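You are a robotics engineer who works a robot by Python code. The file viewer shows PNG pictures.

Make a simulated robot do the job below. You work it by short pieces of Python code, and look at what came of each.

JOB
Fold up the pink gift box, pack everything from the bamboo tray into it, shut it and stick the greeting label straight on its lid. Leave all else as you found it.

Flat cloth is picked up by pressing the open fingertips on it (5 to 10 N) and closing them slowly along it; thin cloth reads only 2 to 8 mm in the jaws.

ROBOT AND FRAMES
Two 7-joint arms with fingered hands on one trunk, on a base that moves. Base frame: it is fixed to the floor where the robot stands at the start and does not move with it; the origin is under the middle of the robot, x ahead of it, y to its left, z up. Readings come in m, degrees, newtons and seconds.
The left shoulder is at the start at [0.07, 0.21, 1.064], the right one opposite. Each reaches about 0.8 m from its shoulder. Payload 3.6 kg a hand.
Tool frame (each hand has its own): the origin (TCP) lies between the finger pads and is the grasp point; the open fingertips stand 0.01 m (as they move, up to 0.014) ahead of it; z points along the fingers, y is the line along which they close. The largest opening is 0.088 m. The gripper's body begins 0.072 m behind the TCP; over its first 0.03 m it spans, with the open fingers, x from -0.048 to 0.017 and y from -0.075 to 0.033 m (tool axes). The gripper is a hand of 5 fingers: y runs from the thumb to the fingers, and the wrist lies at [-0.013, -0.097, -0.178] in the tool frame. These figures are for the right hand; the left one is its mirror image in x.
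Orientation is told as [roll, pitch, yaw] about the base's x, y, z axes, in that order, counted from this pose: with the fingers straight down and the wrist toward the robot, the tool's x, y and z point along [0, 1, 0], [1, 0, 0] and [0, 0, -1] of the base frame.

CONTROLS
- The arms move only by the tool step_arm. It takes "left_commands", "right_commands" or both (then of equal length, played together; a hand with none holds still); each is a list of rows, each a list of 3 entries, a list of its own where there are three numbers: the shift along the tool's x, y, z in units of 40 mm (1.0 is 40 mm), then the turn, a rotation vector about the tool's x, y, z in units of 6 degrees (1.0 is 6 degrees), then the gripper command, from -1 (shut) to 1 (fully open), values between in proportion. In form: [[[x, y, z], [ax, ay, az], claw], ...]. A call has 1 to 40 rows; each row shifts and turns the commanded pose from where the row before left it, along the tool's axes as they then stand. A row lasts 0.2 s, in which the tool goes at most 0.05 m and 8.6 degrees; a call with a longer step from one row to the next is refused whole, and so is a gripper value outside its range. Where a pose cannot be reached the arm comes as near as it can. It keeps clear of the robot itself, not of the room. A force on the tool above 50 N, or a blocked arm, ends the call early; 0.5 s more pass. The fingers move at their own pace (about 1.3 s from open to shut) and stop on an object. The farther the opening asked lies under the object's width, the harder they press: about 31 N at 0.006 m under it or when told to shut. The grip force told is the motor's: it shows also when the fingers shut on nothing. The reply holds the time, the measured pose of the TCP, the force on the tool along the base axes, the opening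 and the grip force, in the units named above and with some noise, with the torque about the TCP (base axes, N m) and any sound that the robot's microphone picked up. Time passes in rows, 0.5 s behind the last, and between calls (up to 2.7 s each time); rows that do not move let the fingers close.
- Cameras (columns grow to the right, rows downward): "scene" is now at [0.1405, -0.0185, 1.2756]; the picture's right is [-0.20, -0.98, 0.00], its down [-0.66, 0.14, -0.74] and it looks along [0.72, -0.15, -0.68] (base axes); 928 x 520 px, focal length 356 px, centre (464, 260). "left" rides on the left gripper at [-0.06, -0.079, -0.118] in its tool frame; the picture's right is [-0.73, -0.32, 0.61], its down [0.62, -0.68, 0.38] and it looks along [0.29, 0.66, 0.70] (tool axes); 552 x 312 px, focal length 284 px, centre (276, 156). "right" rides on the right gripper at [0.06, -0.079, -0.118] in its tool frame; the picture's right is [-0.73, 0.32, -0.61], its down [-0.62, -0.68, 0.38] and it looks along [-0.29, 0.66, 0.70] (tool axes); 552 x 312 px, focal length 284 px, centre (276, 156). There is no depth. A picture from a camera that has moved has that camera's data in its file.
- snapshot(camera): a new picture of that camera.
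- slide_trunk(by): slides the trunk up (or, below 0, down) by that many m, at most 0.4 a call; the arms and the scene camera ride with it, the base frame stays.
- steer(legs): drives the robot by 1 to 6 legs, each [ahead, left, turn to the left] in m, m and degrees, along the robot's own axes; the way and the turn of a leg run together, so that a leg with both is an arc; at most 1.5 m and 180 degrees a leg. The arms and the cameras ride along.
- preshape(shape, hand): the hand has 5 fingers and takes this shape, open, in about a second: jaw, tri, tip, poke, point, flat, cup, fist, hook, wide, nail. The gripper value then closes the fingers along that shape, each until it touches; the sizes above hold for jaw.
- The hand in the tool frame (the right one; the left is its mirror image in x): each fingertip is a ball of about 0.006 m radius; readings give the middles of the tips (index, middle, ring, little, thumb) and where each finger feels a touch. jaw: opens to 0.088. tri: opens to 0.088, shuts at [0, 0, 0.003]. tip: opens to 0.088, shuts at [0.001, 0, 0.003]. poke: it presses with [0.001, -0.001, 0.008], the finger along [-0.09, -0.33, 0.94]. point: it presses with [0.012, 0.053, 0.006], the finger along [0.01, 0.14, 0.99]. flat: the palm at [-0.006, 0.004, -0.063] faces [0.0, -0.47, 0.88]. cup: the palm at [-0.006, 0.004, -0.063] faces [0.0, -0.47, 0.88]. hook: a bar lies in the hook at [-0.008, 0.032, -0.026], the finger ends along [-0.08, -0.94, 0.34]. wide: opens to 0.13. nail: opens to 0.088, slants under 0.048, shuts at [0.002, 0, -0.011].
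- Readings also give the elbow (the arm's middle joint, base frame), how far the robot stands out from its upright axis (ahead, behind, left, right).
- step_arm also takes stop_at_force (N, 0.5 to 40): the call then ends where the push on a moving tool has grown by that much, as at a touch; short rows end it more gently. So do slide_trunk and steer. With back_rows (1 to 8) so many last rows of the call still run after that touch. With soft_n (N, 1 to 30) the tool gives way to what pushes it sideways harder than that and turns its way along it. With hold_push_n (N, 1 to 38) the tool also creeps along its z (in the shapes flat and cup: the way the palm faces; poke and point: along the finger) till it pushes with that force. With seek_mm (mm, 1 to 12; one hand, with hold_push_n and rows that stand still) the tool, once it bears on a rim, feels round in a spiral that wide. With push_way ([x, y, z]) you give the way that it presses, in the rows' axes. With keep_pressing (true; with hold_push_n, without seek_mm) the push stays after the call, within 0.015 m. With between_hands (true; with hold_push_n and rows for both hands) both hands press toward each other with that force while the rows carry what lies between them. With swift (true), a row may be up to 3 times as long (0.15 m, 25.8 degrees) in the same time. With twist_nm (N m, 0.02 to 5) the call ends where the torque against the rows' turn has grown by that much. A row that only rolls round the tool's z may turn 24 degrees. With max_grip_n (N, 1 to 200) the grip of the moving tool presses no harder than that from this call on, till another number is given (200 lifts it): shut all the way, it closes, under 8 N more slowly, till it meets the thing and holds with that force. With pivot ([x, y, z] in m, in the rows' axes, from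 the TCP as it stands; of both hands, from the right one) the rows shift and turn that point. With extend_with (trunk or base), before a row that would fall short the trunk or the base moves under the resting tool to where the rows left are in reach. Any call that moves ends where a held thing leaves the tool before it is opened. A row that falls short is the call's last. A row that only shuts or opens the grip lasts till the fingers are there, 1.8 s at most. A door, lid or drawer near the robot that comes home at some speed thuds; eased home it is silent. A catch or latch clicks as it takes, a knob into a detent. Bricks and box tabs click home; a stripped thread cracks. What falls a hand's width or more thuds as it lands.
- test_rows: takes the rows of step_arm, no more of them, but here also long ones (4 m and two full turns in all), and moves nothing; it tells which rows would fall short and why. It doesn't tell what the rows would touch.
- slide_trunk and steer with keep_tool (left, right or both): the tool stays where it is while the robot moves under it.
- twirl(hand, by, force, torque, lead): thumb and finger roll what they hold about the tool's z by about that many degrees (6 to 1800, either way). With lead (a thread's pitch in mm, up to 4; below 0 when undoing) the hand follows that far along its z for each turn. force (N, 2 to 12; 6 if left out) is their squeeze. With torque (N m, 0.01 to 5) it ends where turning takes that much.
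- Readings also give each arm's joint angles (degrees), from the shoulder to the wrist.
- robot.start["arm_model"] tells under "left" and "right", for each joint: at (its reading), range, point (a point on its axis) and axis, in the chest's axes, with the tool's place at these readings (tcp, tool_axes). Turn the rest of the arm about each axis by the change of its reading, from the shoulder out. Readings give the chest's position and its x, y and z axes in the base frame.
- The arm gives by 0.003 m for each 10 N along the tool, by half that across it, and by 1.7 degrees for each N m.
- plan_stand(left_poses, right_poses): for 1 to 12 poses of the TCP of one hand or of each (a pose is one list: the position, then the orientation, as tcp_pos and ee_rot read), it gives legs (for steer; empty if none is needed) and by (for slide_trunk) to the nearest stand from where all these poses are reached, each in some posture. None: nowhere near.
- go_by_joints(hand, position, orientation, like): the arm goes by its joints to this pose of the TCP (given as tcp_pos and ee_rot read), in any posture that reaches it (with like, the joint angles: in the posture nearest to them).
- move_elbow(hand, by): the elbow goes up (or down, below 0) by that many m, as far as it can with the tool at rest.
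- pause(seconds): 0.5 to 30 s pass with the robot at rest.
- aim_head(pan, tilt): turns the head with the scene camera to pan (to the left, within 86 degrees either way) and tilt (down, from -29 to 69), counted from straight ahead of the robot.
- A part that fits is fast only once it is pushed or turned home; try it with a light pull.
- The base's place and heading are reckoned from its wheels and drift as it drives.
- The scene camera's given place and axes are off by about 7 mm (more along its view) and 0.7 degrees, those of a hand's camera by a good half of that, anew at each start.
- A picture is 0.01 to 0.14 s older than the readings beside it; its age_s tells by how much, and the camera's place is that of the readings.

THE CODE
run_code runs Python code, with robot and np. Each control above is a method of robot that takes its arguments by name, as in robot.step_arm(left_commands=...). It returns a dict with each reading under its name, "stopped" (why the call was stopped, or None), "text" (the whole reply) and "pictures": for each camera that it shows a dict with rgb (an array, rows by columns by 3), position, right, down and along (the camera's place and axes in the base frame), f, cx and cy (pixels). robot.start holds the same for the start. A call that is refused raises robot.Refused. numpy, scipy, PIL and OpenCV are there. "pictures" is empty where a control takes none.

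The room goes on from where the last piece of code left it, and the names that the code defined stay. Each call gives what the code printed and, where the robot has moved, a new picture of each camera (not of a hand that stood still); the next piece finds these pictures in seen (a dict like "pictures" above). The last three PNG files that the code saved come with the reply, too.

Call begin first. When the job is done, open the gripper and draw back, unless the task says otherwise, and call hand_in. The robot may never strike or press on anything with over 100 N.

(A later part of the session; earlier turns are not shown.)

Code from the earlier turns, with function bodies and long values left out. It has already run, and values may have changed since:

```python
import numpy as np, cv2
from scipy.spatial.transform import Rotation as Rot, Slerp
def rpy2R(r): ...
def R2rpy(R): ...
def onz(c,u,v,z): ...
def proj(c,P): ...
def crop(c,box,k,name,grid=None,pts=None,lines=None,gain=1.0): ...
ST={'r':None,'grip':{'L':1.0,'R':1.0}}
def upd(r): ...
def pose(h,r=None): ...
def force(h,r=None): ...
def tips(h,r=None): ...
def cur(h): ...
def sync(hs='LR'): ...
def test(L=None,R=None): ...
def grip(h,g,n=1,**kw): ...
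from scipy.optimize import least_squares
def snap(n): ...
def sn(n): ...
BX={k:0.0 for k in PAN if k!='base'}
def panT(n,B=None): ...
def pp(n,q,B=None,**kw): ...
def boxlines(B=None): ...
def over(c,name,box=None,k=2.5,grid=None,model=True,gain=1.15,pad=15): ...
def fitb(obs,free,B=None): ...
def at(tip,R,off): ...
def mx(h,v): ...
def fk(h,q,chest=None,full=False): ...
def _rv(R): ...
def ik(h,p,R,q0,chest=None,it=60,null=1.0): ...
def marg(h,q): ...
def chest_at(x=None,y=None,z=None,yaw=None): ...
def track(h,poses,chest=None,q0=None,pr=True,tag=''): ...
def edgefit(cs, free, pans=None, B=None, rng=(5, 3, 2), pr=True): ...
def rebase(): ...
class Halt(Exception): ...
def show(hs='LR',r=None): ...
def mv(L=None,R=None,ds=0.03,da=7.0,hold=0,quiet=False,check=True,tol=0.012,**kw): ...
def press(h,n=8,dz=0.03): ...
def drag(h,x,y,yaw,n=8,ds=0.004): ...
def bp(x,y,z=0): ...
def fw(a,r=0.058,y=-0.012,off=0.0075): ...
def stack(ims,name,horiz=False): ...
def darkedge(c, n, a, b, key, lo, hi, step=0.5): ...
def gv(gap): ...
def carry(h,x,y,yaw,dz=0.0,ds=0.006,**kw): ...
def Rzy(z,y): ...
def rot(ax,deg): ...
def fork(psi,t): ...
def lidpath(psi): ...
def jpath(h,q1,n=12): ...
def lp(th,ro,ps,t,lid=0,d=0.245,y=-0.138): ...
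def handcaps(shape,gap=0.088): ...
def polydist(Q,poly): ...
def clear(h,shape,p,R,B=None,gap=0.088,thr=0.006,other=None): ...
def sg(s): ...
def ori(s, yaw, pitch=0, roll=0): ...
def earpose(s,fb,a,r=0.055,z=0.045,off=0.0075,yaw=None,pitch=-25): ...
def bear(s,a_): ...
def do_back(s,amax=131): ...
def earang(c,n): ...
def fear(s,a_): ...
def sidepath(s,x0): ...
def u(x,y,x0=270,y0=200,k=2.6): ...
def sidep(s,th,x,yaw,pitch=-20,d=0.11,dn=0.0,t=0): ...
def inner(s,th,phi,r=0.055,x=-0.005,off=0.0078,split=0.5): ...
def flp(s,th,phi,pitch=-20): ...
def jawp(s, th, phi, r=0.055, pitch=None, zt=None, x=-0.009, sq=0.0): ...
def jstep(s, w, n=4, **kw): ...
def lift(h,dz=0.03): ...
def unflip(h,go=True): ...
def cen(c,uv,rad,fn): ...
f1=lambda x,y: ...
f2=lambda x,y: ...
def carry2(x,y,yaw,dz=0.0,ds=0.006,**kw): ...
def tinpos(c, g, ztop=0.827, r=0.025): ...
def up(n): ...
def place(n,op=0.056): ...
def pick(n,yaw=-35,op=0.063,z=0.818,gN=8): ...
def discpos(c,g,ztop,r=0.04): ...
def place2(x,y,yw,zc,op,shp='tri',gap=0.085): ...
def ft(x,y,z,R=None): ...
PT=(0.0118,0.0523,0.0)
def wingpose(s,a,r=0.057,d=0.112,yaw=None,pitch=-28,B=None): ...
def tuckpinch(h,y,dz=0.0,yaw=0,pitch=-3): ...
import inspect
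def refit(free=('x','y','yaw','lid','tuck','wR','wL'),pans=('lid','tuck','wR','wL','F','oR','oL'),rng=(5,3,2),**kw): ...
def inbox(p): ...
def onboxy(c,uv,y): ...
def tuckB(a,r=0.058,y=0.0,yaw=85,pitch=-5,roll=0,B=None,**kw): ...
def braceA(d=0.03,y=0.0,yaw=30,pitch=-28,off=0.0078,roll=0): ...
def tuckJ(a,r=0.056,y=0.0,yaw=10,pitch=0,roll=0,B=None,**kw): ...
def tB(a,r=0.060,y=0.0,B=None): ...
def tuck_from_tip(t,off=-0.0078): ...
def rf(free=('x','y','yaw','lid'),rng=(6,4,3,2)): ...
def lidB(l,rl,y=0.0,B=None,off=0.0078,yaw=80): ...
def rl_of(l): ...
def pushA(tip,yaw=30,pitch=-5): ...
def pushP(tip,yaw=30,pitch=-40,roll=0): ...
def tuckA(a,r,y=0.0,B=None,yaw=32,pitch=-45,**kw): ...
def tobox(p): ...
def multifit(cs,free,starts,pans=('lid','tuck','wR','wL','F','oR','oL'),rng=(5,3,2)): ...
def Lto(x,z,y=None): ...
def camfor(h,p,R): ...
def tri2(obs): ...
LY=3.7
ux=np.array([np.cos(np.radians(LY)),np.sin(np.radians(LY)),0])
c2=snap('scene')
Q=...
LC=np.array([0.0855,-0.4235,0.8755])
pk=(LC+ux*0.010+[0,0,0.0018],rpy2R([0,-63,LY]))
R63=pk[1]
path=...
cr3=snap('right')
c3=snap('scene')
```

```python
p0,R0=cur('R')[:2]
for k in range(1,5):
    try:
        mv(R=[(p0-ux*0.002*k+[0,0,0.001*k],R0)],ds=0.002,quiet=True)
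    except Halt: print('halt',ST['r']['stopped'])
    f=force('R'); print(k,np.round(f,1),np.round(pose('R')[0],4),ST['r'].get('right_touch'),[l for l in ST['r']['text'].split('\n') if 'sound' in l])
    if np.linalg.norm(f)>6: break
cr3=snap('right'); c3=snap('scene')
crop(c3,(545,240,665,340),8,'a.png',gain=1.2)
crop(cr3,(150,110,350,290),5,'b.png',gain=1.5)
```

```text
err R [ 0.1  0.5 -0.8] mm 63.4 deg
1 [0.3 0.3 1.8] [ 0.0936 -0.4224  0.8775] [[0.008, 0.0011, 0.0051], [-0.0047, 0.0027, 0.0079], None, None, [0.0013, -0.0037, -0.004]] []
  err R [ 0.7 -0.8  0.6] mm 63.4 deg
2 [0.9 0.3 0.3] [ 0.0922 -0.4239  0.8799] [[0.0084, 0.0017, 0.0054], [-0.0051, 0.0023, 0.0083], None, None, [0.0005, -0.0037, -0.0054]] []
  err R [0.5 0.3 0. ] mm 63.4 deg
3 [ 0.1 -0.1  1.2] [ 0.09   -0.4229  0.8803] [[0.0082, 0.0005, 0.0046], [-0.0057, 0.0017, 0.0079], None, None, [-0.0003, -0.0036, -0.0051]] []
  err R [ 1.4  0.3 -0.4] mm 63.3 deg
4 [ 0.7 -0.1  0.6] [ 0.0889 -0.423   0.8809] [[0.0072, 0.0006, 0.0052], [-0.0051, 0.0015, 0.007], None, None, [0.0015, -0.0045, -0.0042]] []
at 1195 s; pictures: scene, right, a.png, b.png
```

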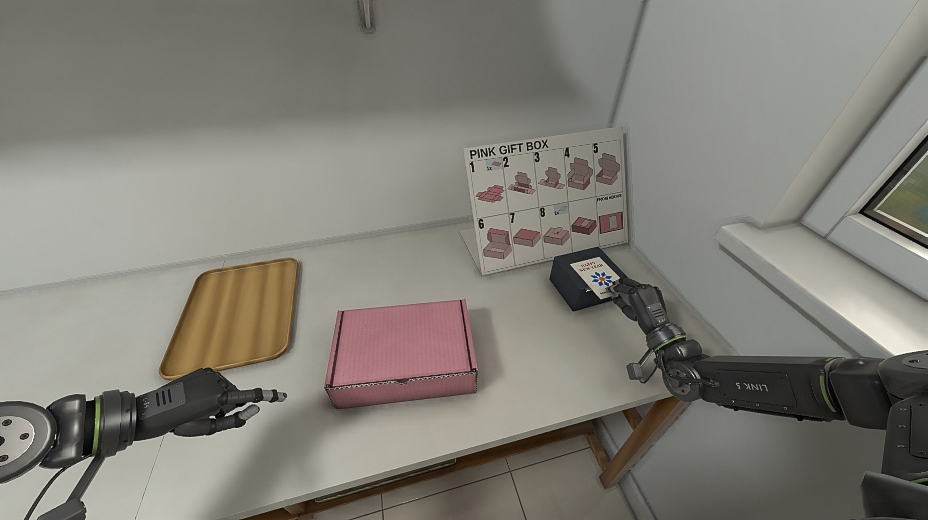

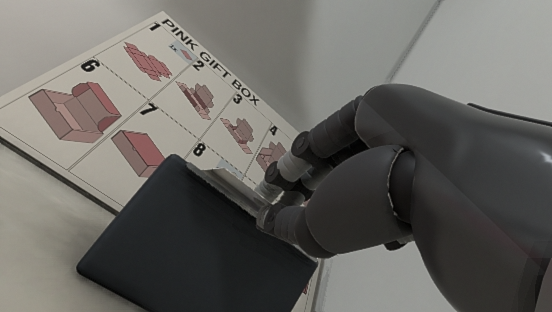

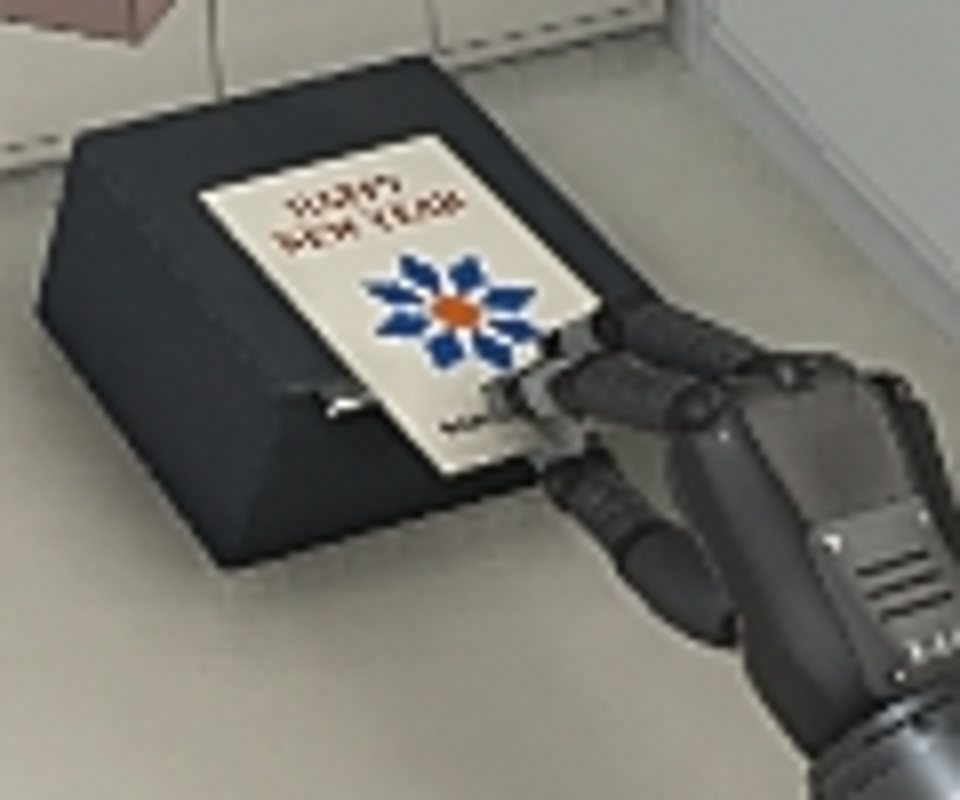

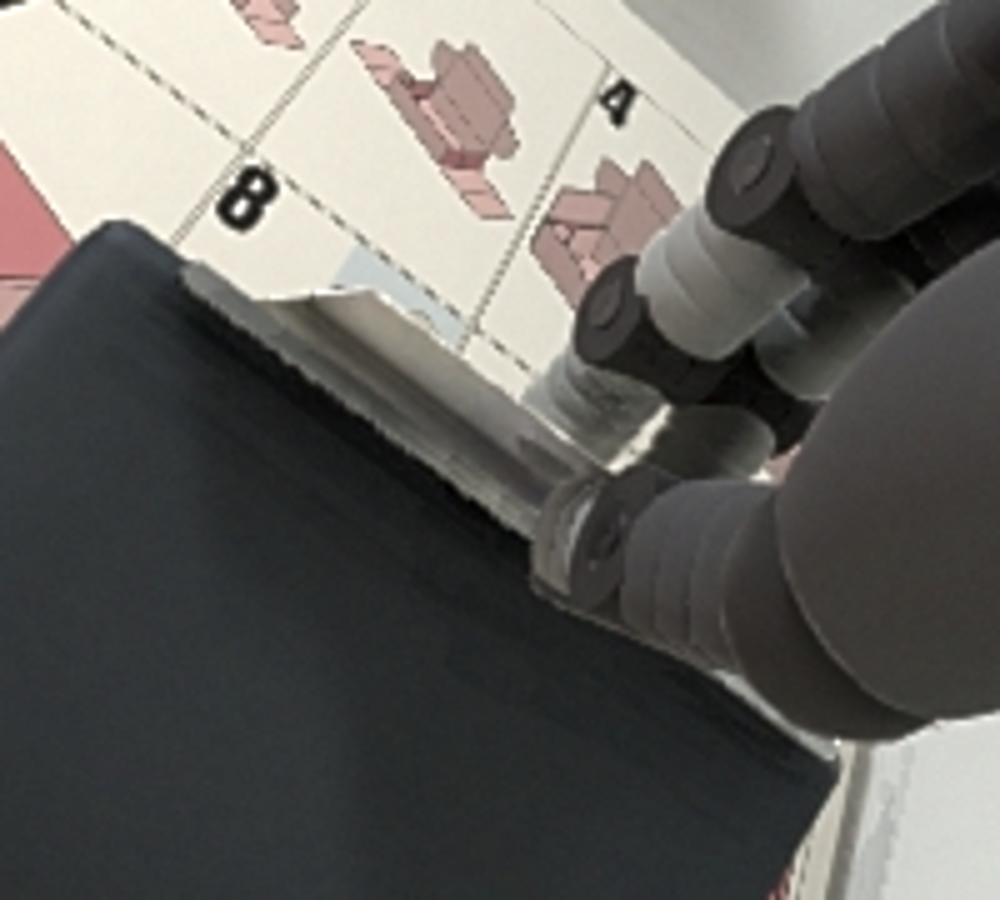

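```python
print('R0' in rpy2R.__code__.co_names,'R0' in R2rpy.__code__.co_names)
R0=np.array([[0,1.,0],[1,0,0],[0,0,-1]])
print(np.round(rpy2R([0,0,0]),2), np.round(R2rpy(pose('R')[1]),1), np.round(R2rpy(cur('R')[1]),1),ST['r']['right_ee_rot'],np.round(cur('R')[0],4))
used=set()
for k,v in list(globals().items()):
    if inspect.isfunction(v):
        def names(co):
            s=set(co.co_names)
            for c_ in co.co_consts:
                if hasattr(c_,'co_names'): s|=names(c_)
            return s
        used|=names(v.__code__)
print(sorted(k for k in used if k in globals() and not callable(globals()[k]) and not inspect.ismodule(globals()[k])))
```

```text
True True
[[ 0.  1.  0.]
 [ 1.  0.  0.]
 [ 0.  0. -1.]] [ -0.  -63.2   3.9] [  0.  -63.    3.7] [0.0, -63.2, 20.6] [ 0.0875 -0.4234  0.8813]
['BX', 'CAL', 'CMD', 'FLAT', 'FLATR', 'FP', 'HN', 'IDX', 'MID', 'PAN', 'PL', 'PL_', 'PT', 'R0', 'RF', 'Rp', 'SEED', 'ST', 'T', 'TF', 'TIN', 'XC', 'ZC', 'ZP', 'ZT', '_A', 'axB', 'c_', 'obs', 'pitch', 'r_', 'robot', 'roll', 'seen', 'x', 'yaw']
at 1195 s; pictures: none, as the robot has not moved
```

```python
pa_,Ra_=cur('R')[:2]
mv(R=[(pa_-ux*0.012+[0,0,0.025],Ra_)],ds=0.004)
cr3=snap('right'); crop(cr3,(100,110,350,312),4,'a.png',gain=1.5)
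mv(R=[(pa_-ux*0.03+[0,0,0.075],Ra_)],ds=0.006)
cr3=snap('right'); c3=snap('scene'); cl3=snap('left')
crop(c3,(545,230,685,340),7,'b.png',gain=1.2)
crop(cr3,(100,110,350,312),4,'c.png',gain=1.5)
```

```text
R p [ 0.0765 -0.4253  0.9046] rpy [  0.1 -63.1   3.9] F [ 0.1 -0.2  1.1] gap 0.0003 gf 9.9 q [  49   76 -100   89  -85  -61  168] elb [-0.31 -0.48  1.13]
  | right_touch: [[0.0074, 0.0, 0.0036], [-0.0066, 0.001, 0.0027], -, -, [0.0005, -0.0011, 0.0011]]
R p [ 0.0586 -0.4251  0.955 ] rpy [  0.  -63.1   3.9] F [-0.7 -0.2  0.4] gap 0.0004 gf 9.5 q [ 51  85 -97 100 -84 -57 165] elb [-0.34 -0.5   1.16]
  | right_touch: [[0.0069, 0.0004, 0.0035], [-0.0083, 0.0015, 0.0017], -, -, [0.0003, 0.0001, 0.0014]]
at 1200 s; pictures: scene, right, a.png, b.png, c.png
```

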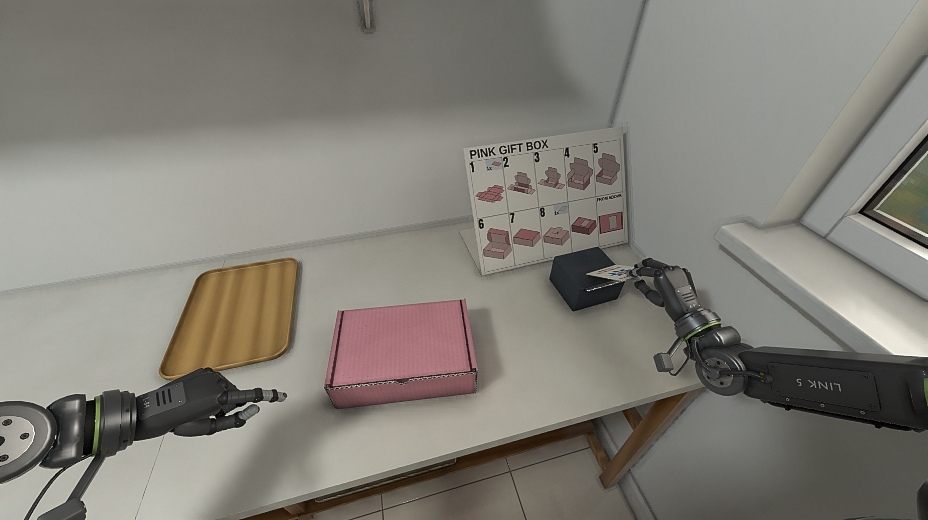

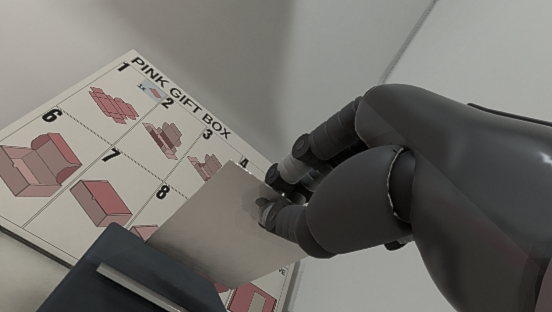

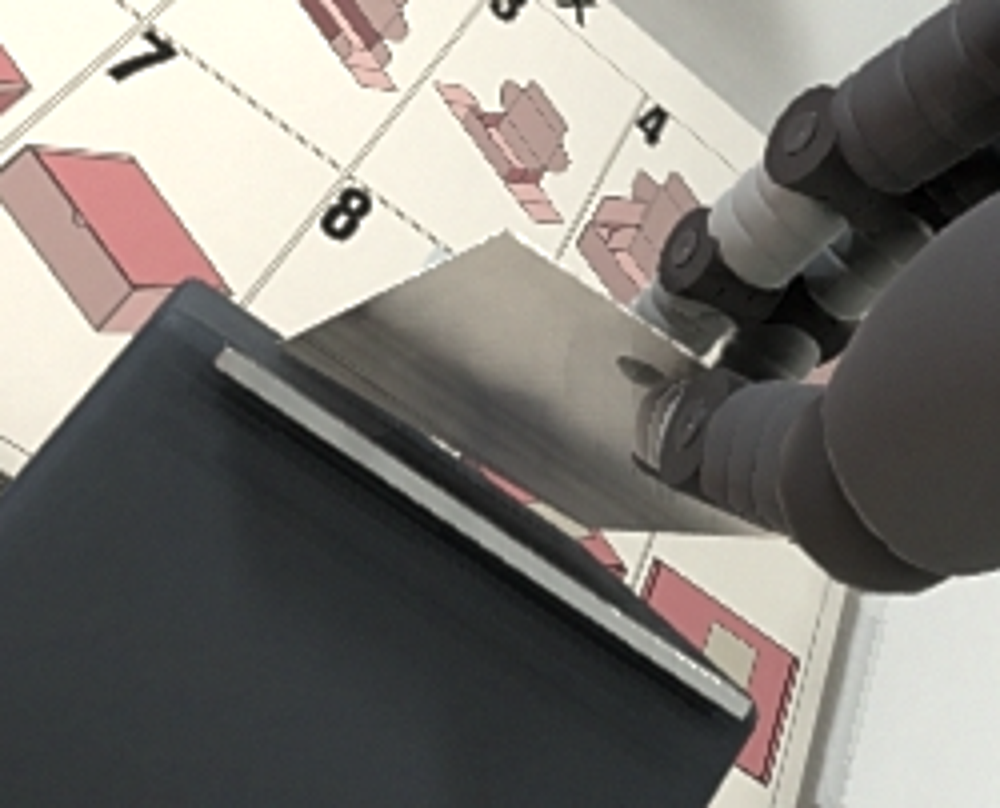

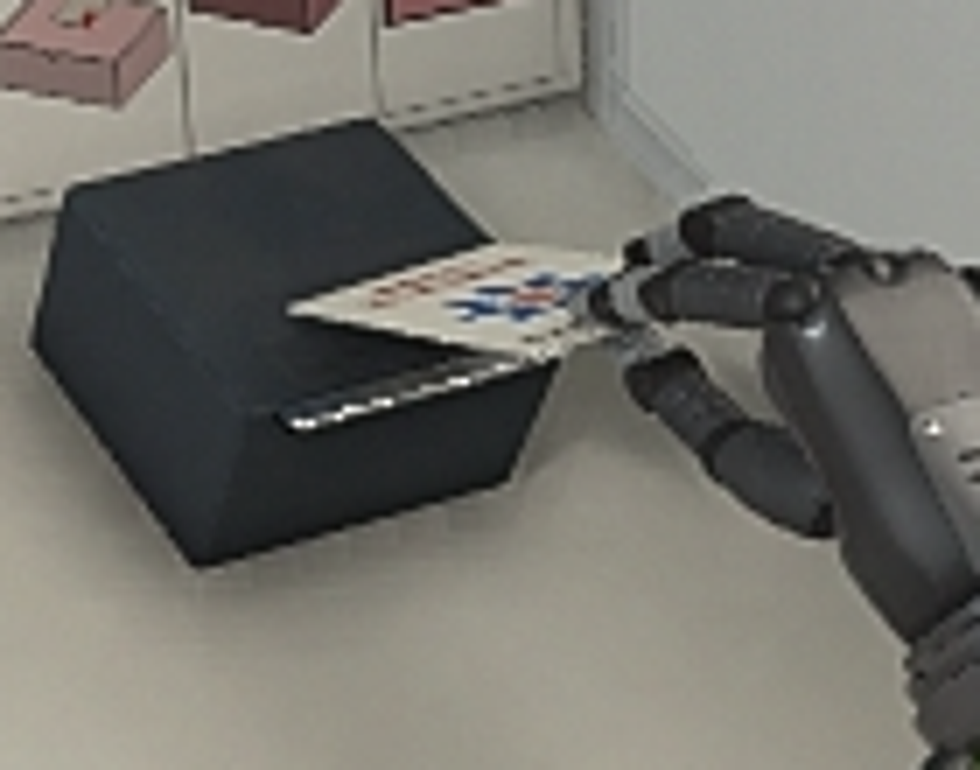

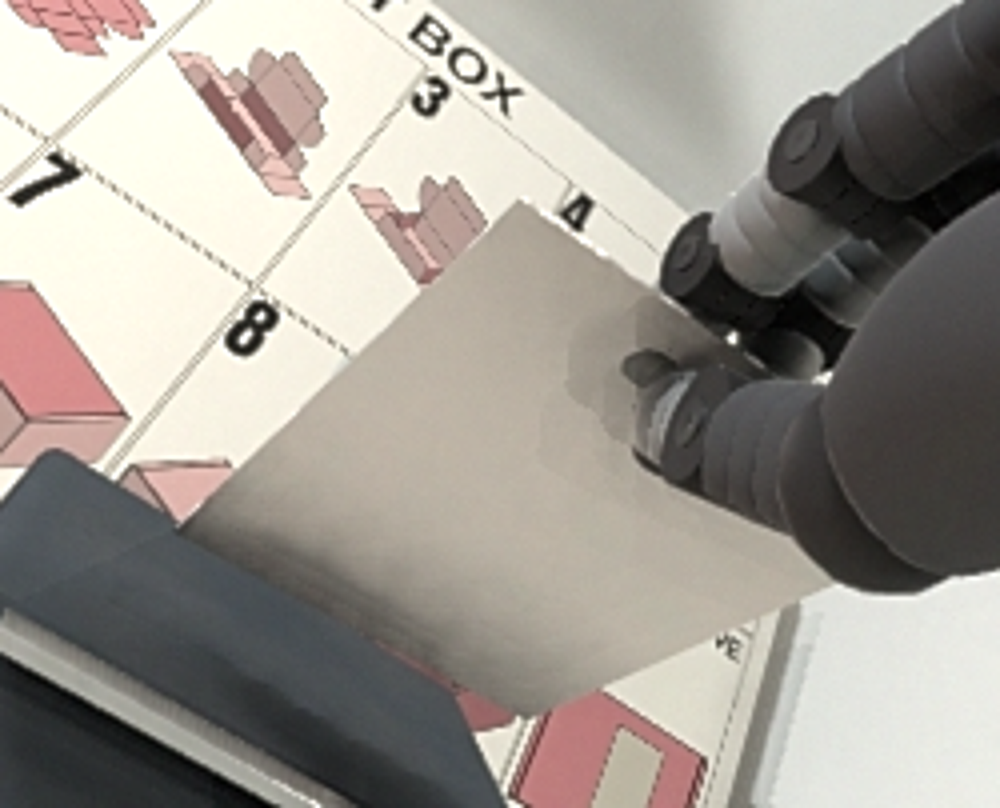

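```python
LW,LL=0.075,0.114
LCORN={'NL':np.array([0,LW/2,0]),'NR':np.array([0,-LW/2,0]),'FL':np.array([LL,LW/2,0]),'FR':np.array([LL,-LW/2,0])}
def labR(v): return Rot.from_euler('ZYX',v[3:6],degrees=True).as_matrix()
def fitlabel(obsl,v0):
    def res(v):
        RR=labR(v); return np.concatenate([(np.array(proj(c,v[:3]+RR@LCORN[k]))-np.array(uv))*w for c,k,uv,w in obsl])
    s=least_squares(res,v0); print('label near-edge mid',np.round(s.x[:3],4),'yaw,pitch(down),roll',np.round(s.x[3:],1),'res',np.round(s.fun,1)); return s.x
ob=[(cr3,'NL',(229.75,160),1),(cr3,'FL',(145,241.75),1),(cr3,'FR',(231.75,290),1),(c3,'FL',(585.6,274.4),.7),(c3,'FR',(619.3,264),.3),(c3,'NL',(622.1,281.7),.7)]
v=fitlabel(ob,np.array([0.05,-0.425,0.96,4,30,0]))
v_r=fitlabel(ob[:3],v)
ph,Rh=pose('R')
LT=(Rh.T@(v[:3]-ph),Rh.T@labR(v)); print(np.round(LT[0],4),np.round(LT[1],3))
```

```text
label near-edge mid [ 0.0477 -0.4241  0.9595] yaw,pitch(down),roll [ 1.3 35.4 -3.4] res [ 0.2  0.1 -0.4 -0.1  0.4  0.1 -0.  -0.5 -0.9  0.3 -0.8  0.3]
label near-edge mid [ 0.0503 -0.4244  0.9598] yaw,pitch(down),roll [ 1.2 35.9 -3.3] res [-0. -0. -0. -0.  0.  0.]
[ 0.0017 -0.0009 -0.0116] [[-0.038  0.999  0.032]
 [-0.149 -0.038  0.988]
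 [ 0.988  0.033  0.15 ]]
at 1200 s; pictures: none, as the robot has not moved
```

```python
import cv2
Hh=cv2.getPerspectiveTransform(np.float32([[805,316],[922,391],[874,478],[751,411]]),np.float32([[0.081,0.125],[0.081,-0.125],[-0.081,-0.125],[-0.081,0.125]]))
lab=cv2.perspectiveTransform(np.float32([[[850,360],[884,381],[850,451],[814,430]]]),Hh)[0]; print(np.round(lab,4),lab.mean(0))
ZL=0.8+0.0785   # lid top
def labpose(tilt,hover=0.0,xf=0.058,y=-0.02,Rrel=None):
    """hand pose (rigid grasp LT) for label with far edge at box x=xf, hover above lid"""
    RL=Rot.from_euler('ZYX',[BX['yaw'],tilt,0],degrees=True).as_matrix()
    far=bp(xf,y,0); far[2]=ZL+hover
    o=far-RL@np.array([LL,0,0]); Rh=RL@LT[1].T
    return o-Rh@LT[0],Rh
hv=labpose(30,0.03); print(np.round(hv[0],3),np.round(R2rpy(hv[1]),1))
pa_,Ra_=cur('R')[:2]
W=[(pa_+[-0.005,0.02,0.02],Ra_),(np.array([0.05,-0.25,0.98]),Ra_),hv]
print(test(R=W)['text'][:40])
mv(R=W,ds=0.02,da=3)
upd(robot.aim_head(pan=0,tilt=50))
cr3=snap('right'); c3=snap('scene'); cl3=snap('left')
crop(c3,(370,200,570,400),4.5,'b.png',gain=1.2)
```

```text
[[ 0.0611  0.0213]
 [ 0.0616 -0.0516]
 [-0.0617 -0.0596]
 [-0.0604  0.0162]] [ 0.0002 -0.0184]
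[ 0.05  -0.008  0.962] [  7.4 -68.4 -13.6]
every row is in reach
right fingertips at the last pose, as now bent (base frame): [[0.654, 0.092, 0.964], [0.655, 0.077, 0.963], [0.603, 0.054, 0.977], [0.6, 0.043, 0.976], [0.65, 0.084, 0.957]]
every row is in reach
right fingertips a
R p [ 0.0507 -0.0074  0.9606] rpy [  7.1 -68.4 -13.4] F [-0.   0.2 -0.9] gap 0.0003 gf 9.9 q [ 15  16 -61 107 -82 -70  88] elb [-0.29 -0.25  0.91]
  | right_touch: [[0.0065, -0.0008, 0.0031], [-0.0079, 0.0011, 0.0019], -, -, [0.0001, -0.0015, 0.0016]]
at 1206 s; pictures: scene, right, b.png
```

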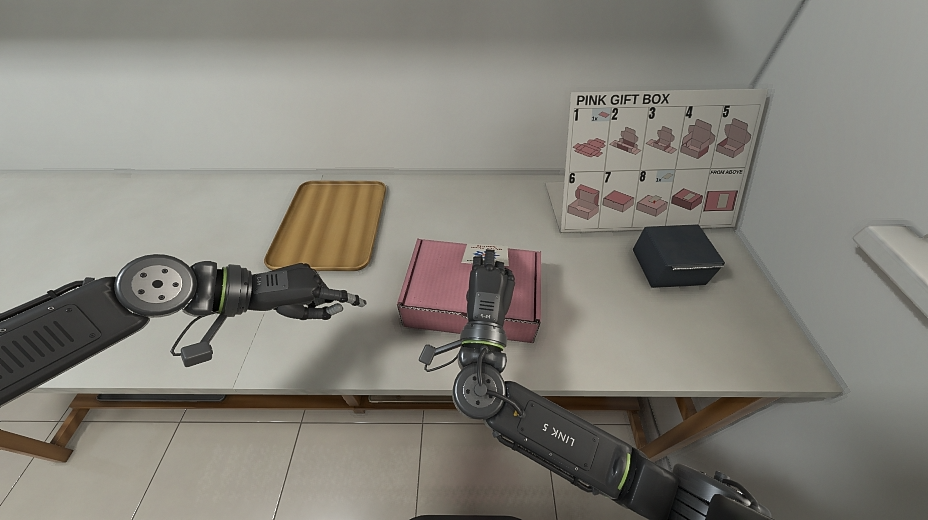

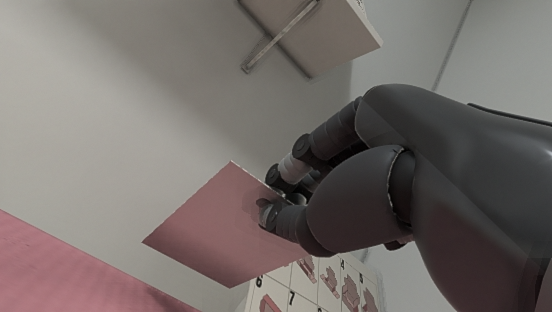

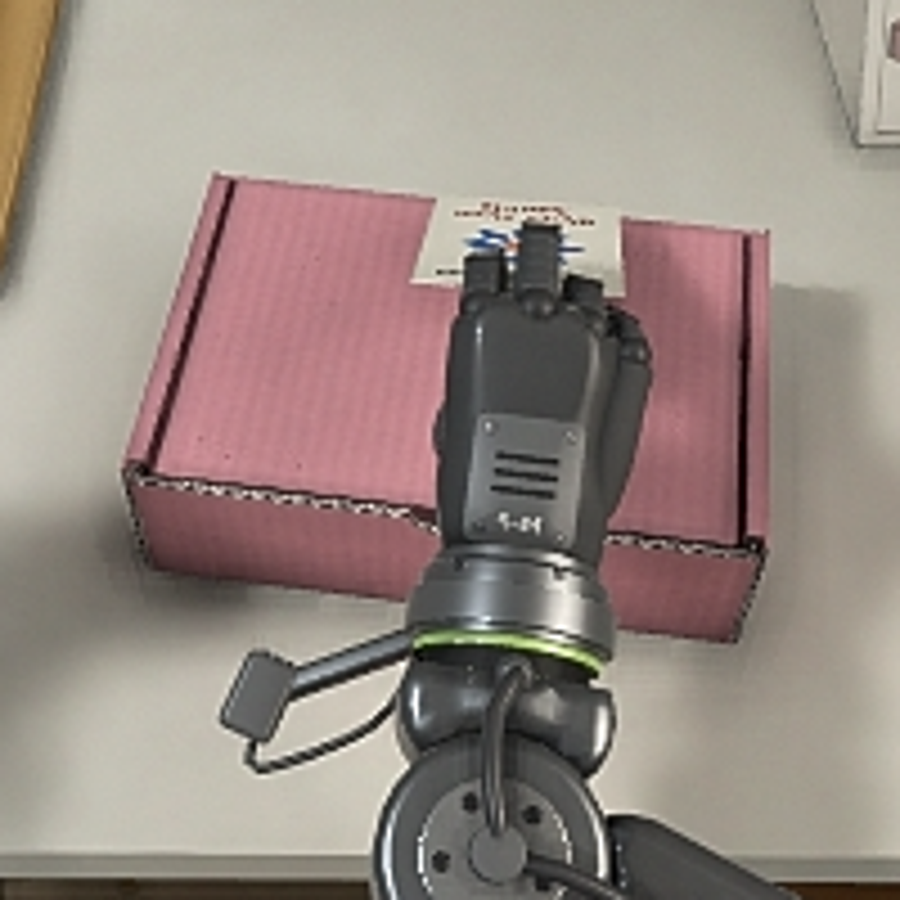

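```python
RLp=ori('L',85,0,0)
lh=at(bp(0.06,0.06,0.15),RLp,mx('L',PT))
print(clear('L','point',*lh,thr=0.02,other=('R','tri',*pose('R'),0.002)))
pl,Rl=pose('L')
Lw=[(np.array([0.06,0.2,1.0]),ori('L',75,-10)),lh]
print(test(L=Lw)['text'][:40])
mv(L=Lw,ds=0.025)
cr3=snap('right'); c3=snap('scene'); cl3=snap('left')
ph,Rh=pose('R'); o=ph+Rh@LT[0]; RL=Rh@LT[1]; P4=[o+RL@LCORN[k] for k in ('NL','NR','FL','FR')]
crop(c3,(440,225,530,285),10,'a.png',gain=1.2,pts=P4)
crop(cr3,(100,110,350,312),4,'b.png',gain=1.5,pts=P4)
crop(cl3,(230,60,480,260),4,'c.png',gain=1.4,pts=P4)
```

```text
every row is in reach
left fingertips at the last pose, as now bent (base frame): [[0.726, 0.176, 0.952], [0.73, 0.238, 1.0], [0.741, 0.243, 1.005], [0.752, 0.246, 1.008], [0.715, 0.202, 0.975]]
every row is in reach
left fingertips at
L p [0.1632 0.1124 0.9517] rpy [ -0.1  -0.1 -92.7] F [-0.4  1.1 -0.3] gap 0.0 gf 0.1 q [ 78  23 -78  51 112 -74 -71] elb [-0.1   0.32  1.15]
  | right_touch: [[0.0069, -0.001, 0.0033], [-0.0081, 0.0008, 0.0015], -, -, [0.0006, -0.0005, 0.0018]]
at 1209 s; pictures: scene, left, a.png, b.png, c.png
```

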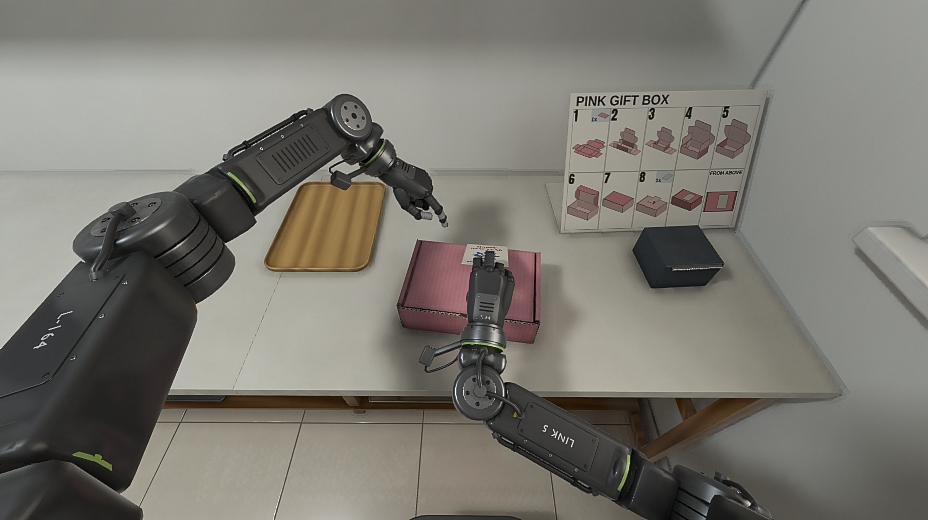

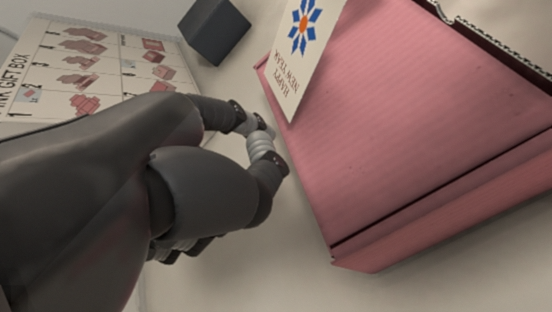

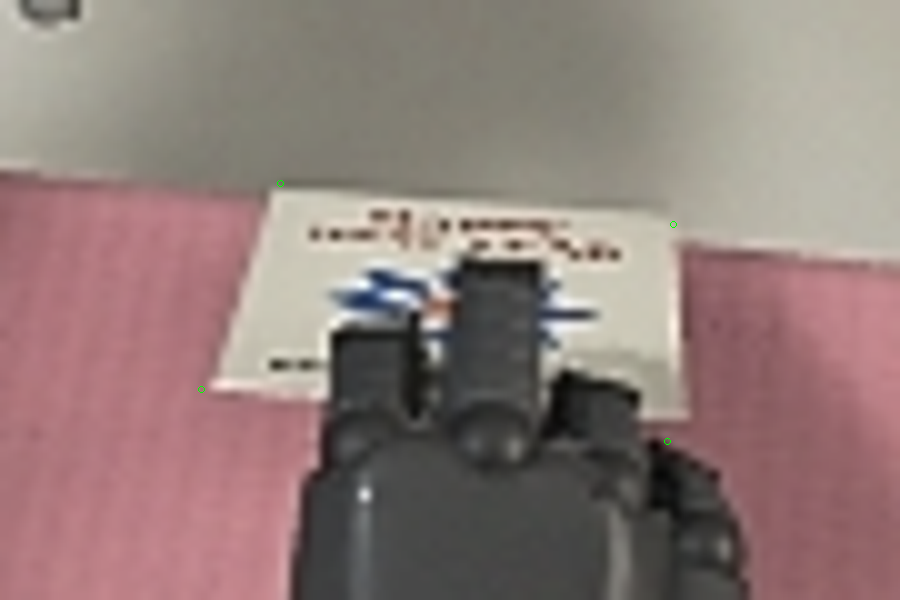

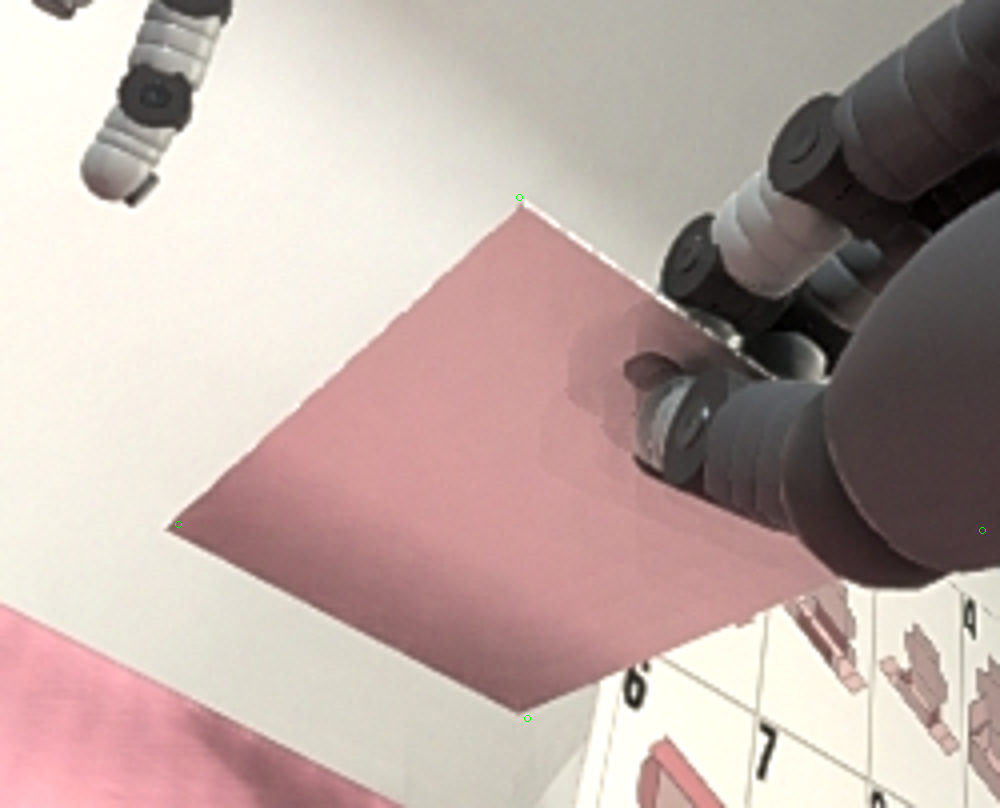

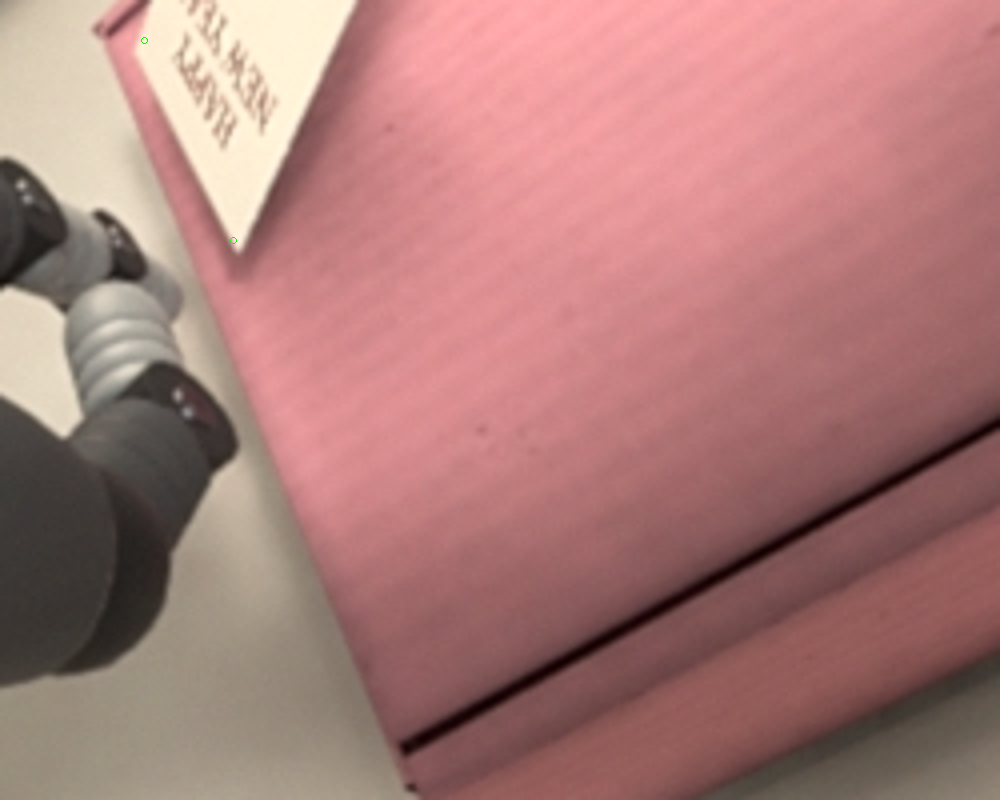

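```python
S=lambda u_,v_:(440+u_/10,225+v_/10); Rr=lambda u_,v_:(100+u_/4,110+v_/4); Ll=lambda u_,v_:(230+u_/4,60+v_/4)
ob=[(c3,'NL',S(210,386),1),(c3,'NR',S(688,418),1),(c3,'FL',S(271,189),1),(c3,'FR',S(678,215),.5),
    (cr3,'NL',Rr(521,203),.7),(cr3,'FL',Rr(164,528),.7),(cr3,'FR',Rr(521,713),.7),(cl3,'FL',Ll(238,256),.7),(cl3,'FR',Ll(135,45),.7)]
v=fitlabel(ob,np.array([0.04,-0.005,0.965,-7,30,0]))
edgefit([c3,cl3],['x','y','yaw'],pans=['lid','F','oR','oL'],rng=(4,3,2))
ph,Rh=pose('R')
LT=(Rh.T@(v[:3]-ph),Rh.T@labR(v)); print(np.round(LT[0],4))
for k in LCORN: print(k,np.round(tobox(v[:3]+labR(v)@LCORN[k]),4))
hv=labpose(30,0.012,y=-0.018); print(np.round(hv[0],3),np.round(R2rpy(hv[1]),1))
```

```text
label near-edge mid [ 0.0422 -0.0062  0.9652] yaw,pitch(down),roll [-6.6 30.9 -1.6] res [-0.1 -0.2 -1.3 -0.2  0.4 -0.2 -0.5 -0.1  0.2  0.2  0.4  0.4 -0.4 -0.3  0.  -1.3  0.2  1. ]
{'x': 0.0843, 'y': 0.0103, 'yaw': -7.7} n 164 med 0.65
[ 0.0008  0.0009 -0.0095]
NL [-0.0408  0.0155  0.1628]
NR [-0.0383 -0.0595  0.1646]
FL [0.057  0.0173 0.1042]
FR [ 0.0595 -0.0576  0.106 ]
[ 0.05  -0.004  0.943] [ 11.5 -69.2 -19.3]
at 1209 s; pictures: none, as the robot has not moved
```

```python
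BX.update(x=0.083,y=0.010)
h0=labpose(30,0.0,y=-0.018)
Rend=rpy2R([0,-61,BX['yaw']])
sl=Slerp([0,1],Rot.from_matrix([h0[1],Rend]))
def arc(t,s):
    d=0.104
    p=bp(0.058-d*np.cos(np.radians(t)),-0.018,0); p[2]=ZL+d*np.sin(np.radians(t))+0.001
    return p,sl(s).as_matrix()
print(np.round(h0[0],4),np.round(arc(30,0)[0],4))
for t,s in ((15,0.7),(11,1),(9,1)): print(t,np.round(tobox(arc(t,s)[0]),4),clear('R','tri',*arc(t,s),gap=0.002,thr=0.008))
mv(R=[labpose(30,0.010,y=-0.018),h0],ds=0.005,da=2,quiet=True)
mv(R=[arc(t,s) for t,s in ((26,0.2),(22,0.45),(18,0.7),(14,0.9),(12,1))],ds=0.004,da=2)
cr3=snap('right'); c3=snap('scene'); cl3=snap('left')
crop(c3,(430,225,550,325),8,'a.png',gain=1.2)
crop(cr3,(100,110,350,312),4,'b.png',gain=1.5)
crop(cl3,(230,0,480,200),4,'c.png',gain=1.4)
```

```text
[ 0.0486 -0.0042  0.9313] [ 0.0488 -0.0036  0.9315]
15 [-0.0425 -0.018   0.1049] thumb/F:7
11 [-0.0441 -0.018   0.0978] thumb/F:2 thumb/lid:4 thumb/tuck:5
9 [-0.0447 -0.018   0.0943] thumb/F:-1 thumb/lid:1 thumb/tuck:2
R p [ 0.0365 -0.0002  0.9003] rpy [  0.1 -61.2  -7.8] F [-0.3  0.8  0.2] gap 0.0003 gf 10.1 q [  9  13 -59 102 -82 -67  87] elb [-0.32 -0.24  0.9 ]
  | right_touch: [[0.0071, -0.0004, 0.0031], [-0.0068, 0.0004, 0.0047], -, -, [-0.0015, -0.0027, -0.0003]]
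at 1213 s; pictures: scene, right, a.png, b.png, c.png
```

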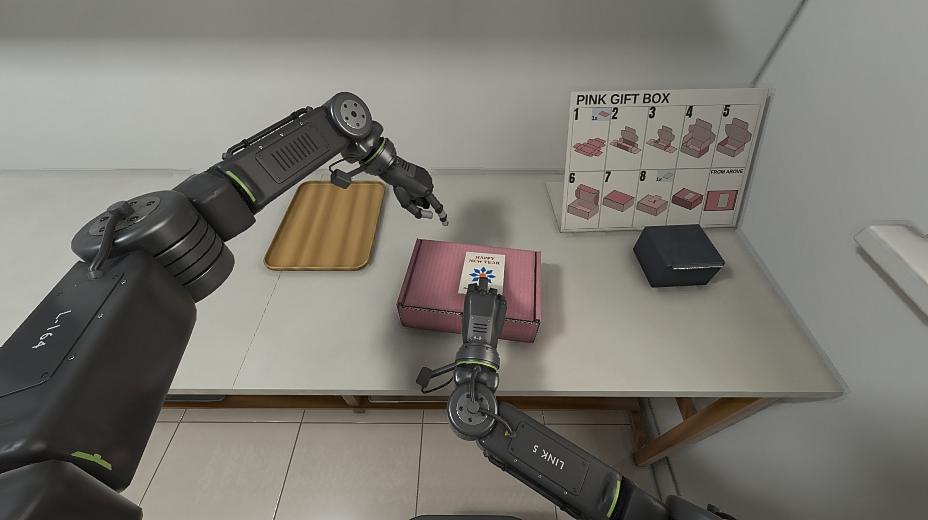

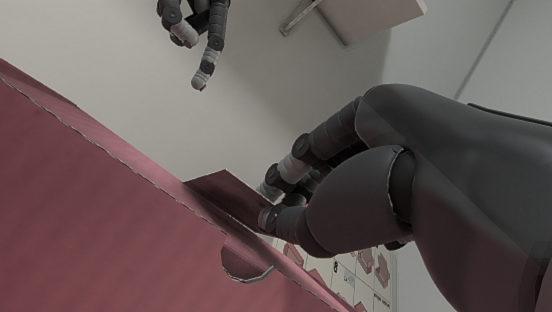

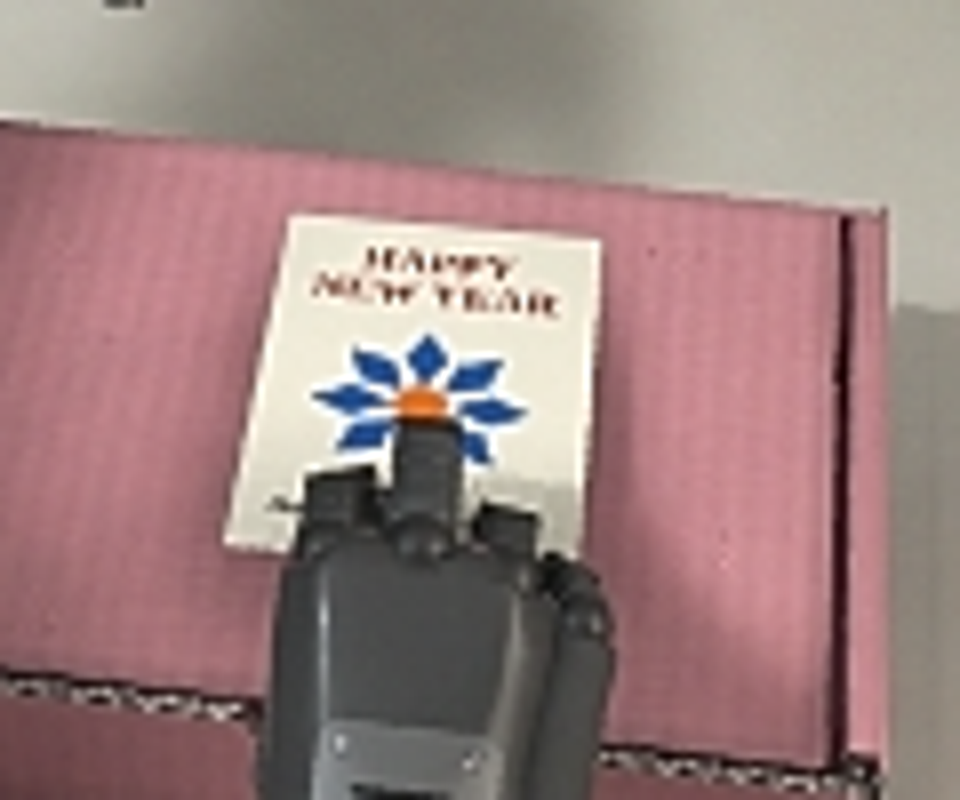

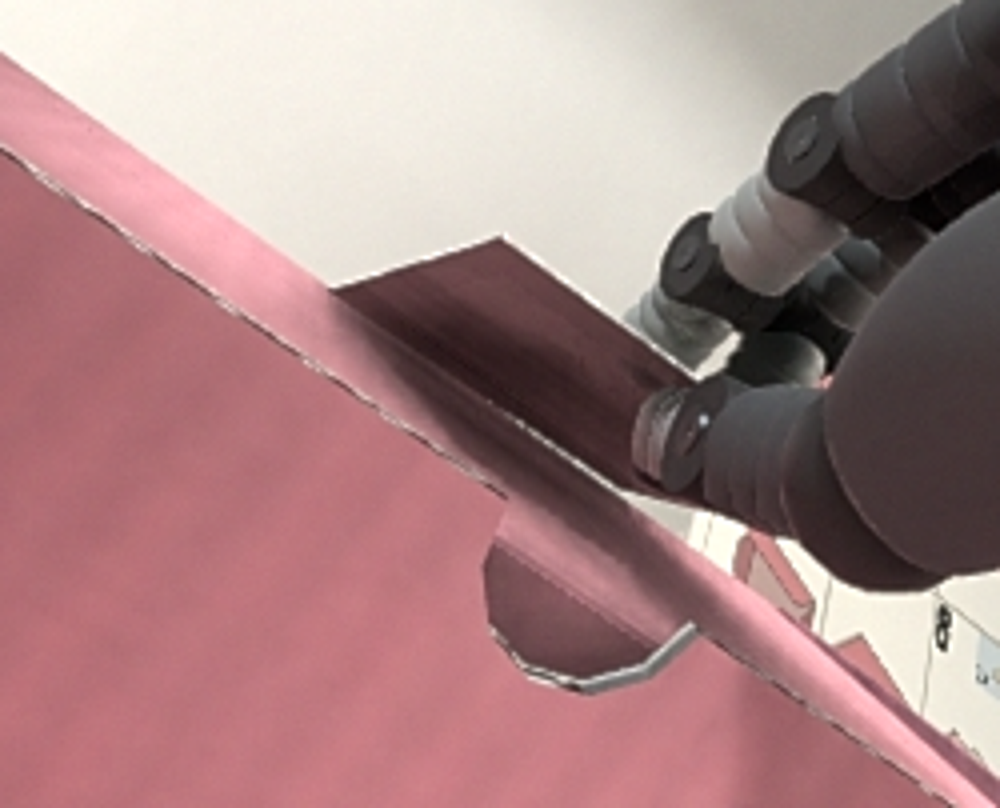

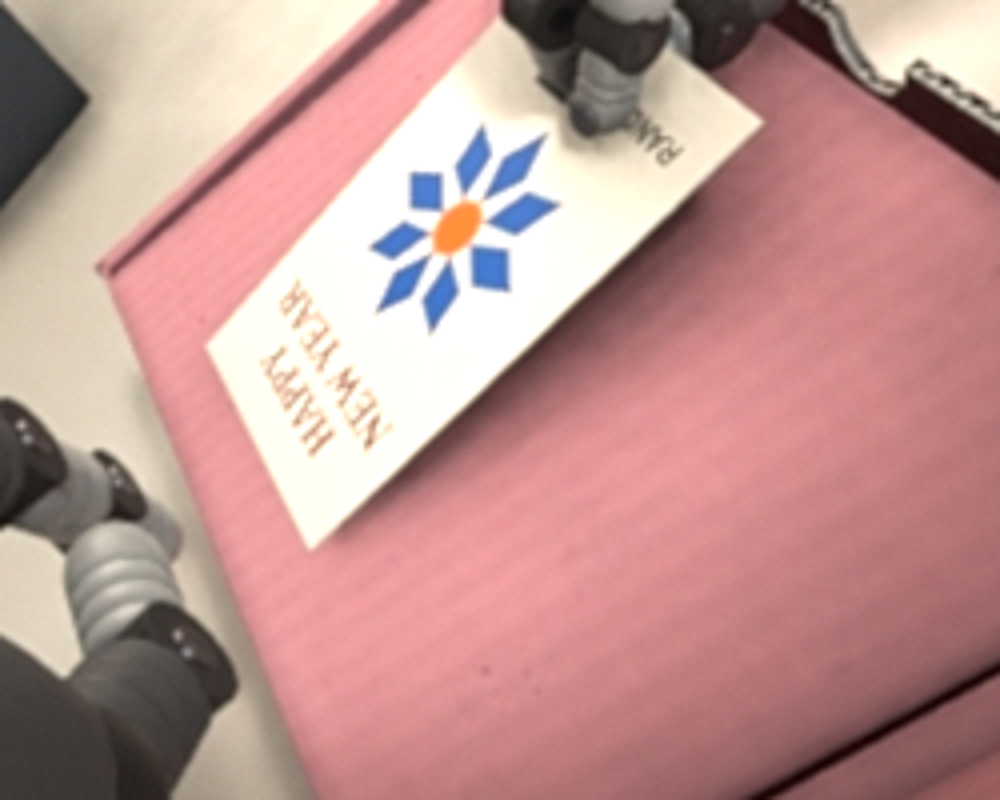

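```python
S=lambda u_,v_:(430+u_/8,225+v_/8); Rr=lambda u_,v_:(100+u_/4,110+v_/4); Ll=lambda u_,v_:(230+u_/4,v_/4)
ob=[(c3,'NL',S(221,544),1),(c3,'FL',S(290,214),1),(c3,'FR',S(602,240),1),
    (cr3,'NL',Rr(501,237),.7),(cr3,'FL',Rr(328,291),.7),(cr3,'FR',Rr(622,490),.5),(cl3,'FL',Ll(311,549),.7),(cl3,'FR',Ll(204,345),.7),(cl3,'NL',Ll(763,123),.7)]
v=fitlabel(ob,np.array([0.03,0.0,0.9,-7,12,0]))
for k in LCORN: print(k,np.round(tobox(v[:3]+labR(v)@LCORN[k]),4))
def ang(a,b): return round(float(np.degrees(np.arctan2(b[0]-a[0],-(b[1]-a[1])))),1)
print('scene: lid back edge',ang(onz(c3,*S(0,120),ZL),onz(c3,*S(840,211),ZL)),'label far edge',ang(onz(c3,*S(290,214),ZL),onz(c3,*S(602,240),ZL+0.002)))
print('left: lid back edge',ang(onz(cl3,*Ll(316,799),ZL),onz(cl3,*Ll(108,279),ZL)),'label far edge',ang(onz(cl3,*Ll(311,549),ZL),onz(cl3,*Ll(204,345),ZL+0.002)))
```

```text
label near-edge mid [ 0.0286 -0.0003  0.9002] yaw,pitch(down),roll [-7.8  9.8 -1.9] res [ 0.  -1.2  0.4 -0.8 -0.4 -0.9 -0.4  0.4 -0.1  0.6 -0.7 -0.3 -0.2 -0.4  0.8 -0.4  0.2 -0.9]
NL [-0.0526  0.02    0.0975]
NR [-0.0524 -0.055   0.0999]
FL [0.0597 0.0197 0.078 ]
FR [ 0.0599 -0.0553  0.0805]
scene: lid back edge -7.9 label far edge -7.2
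left: lid back edge -7.7 label far edge -6.3
at 1213 s; pictures: none, as the robot has not moved
```

```python
sync('L')
p1=at(bp(0.046,-0.018,0.105),RLp,mx('L',PT)); p2=at(bp(0.046,-0.018,0.080),RLp,mx('L',PT))
print(clear('L','point',*p2,thr=0.004,other=('R','tri',*pose('R'),0.002)))
mv(L=[(p1[0]+[0,0,0.015],p1[1]),p1],ds=0.015,quiet=True)
print(np.round(tobox(tips('L')[0]),4))
try: mv(L=[p2],ds=0.002,stop_at_force=1.5)
except Halt: print('stopped:',ST['r']['stopped'])
upd(robot.pause(seconds=0.6)); show('L'); show('R')
print(np.round(tobox(tips('L')[0]),4))
cr3=snap('right'); c3=snap('scene'); cl3=snap('left')
crop(c3,(430,225,550,325),8,'a.png',gain=1.2)
crop(cr3,(100,110,350,312),4,'b.png',gain=1.5)
```

```text
index/lid:-4
[ 0.0474 -0.0172  0.1049]
L p [0.1419 0.0376 0.8873] rpy [  0.   -0.2 -92.6] F [0.5 0.4 1.3] gap 0.0804 gf 0.1 q [ 72  16 -81  53 108 -64 -66] elb [-0.09  0.28  1.11]
  | left_touch: [[-0.0126, 0.052, 0.0051], -, -, -, -]
  | right_touch: [[0.0079, -0.0005, 0.0042], [-0.0056, 0.0017, 0.0054], -, -, [-0.0001, -0.0011, 0.0015]]
  | stopped in row 13 (left hand): the force on the tool changed by as much as was asked; the commanded pose now lies on the row's line, as far along as the tool got
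L p [0.1419 0.0376 0.8876] rpy [  0.   -0.2 -92.6] Fm [-0.  -0.2  0.6] gap 0.0 gf 0.0 q [ 72  16 -81  53 108 -64 -66] elb [-0.09  0.28  1.11]
  | left_touch: [[-0.0134, 0.052, 0.0053], -, -, -, -]
  | right_touch: [[0.0082, -0.0004, 0.0038], [-0.0068, 0.0008, 0.0048], -, -, [0.0002, -0.0023, -0.0002]]
R p [ 0.0361 -0.0004  0.9006] rpy [  0.2 -61.2  -7.9] Fm [-0.8 -0.   0.6] gap 0.0003 gf 9.8 q [  9  13 -59 102 -82 -67  88] elb [-0.32 -0.24  0.9 ]
  | left_touch: [[-0.0134, 0.052, 0.0053], -, -, -, -]
  | right_touch: [[0.0082, -0.0004, 0.0038], [-0.0068, 0.0008, 0.0048], -, -, [0.0002, -0.0023, -0.0002]]
[ 0.0475 -0.0182  0.0861]
at 1219 s; pictures: scene, left, a.png, b.png
```

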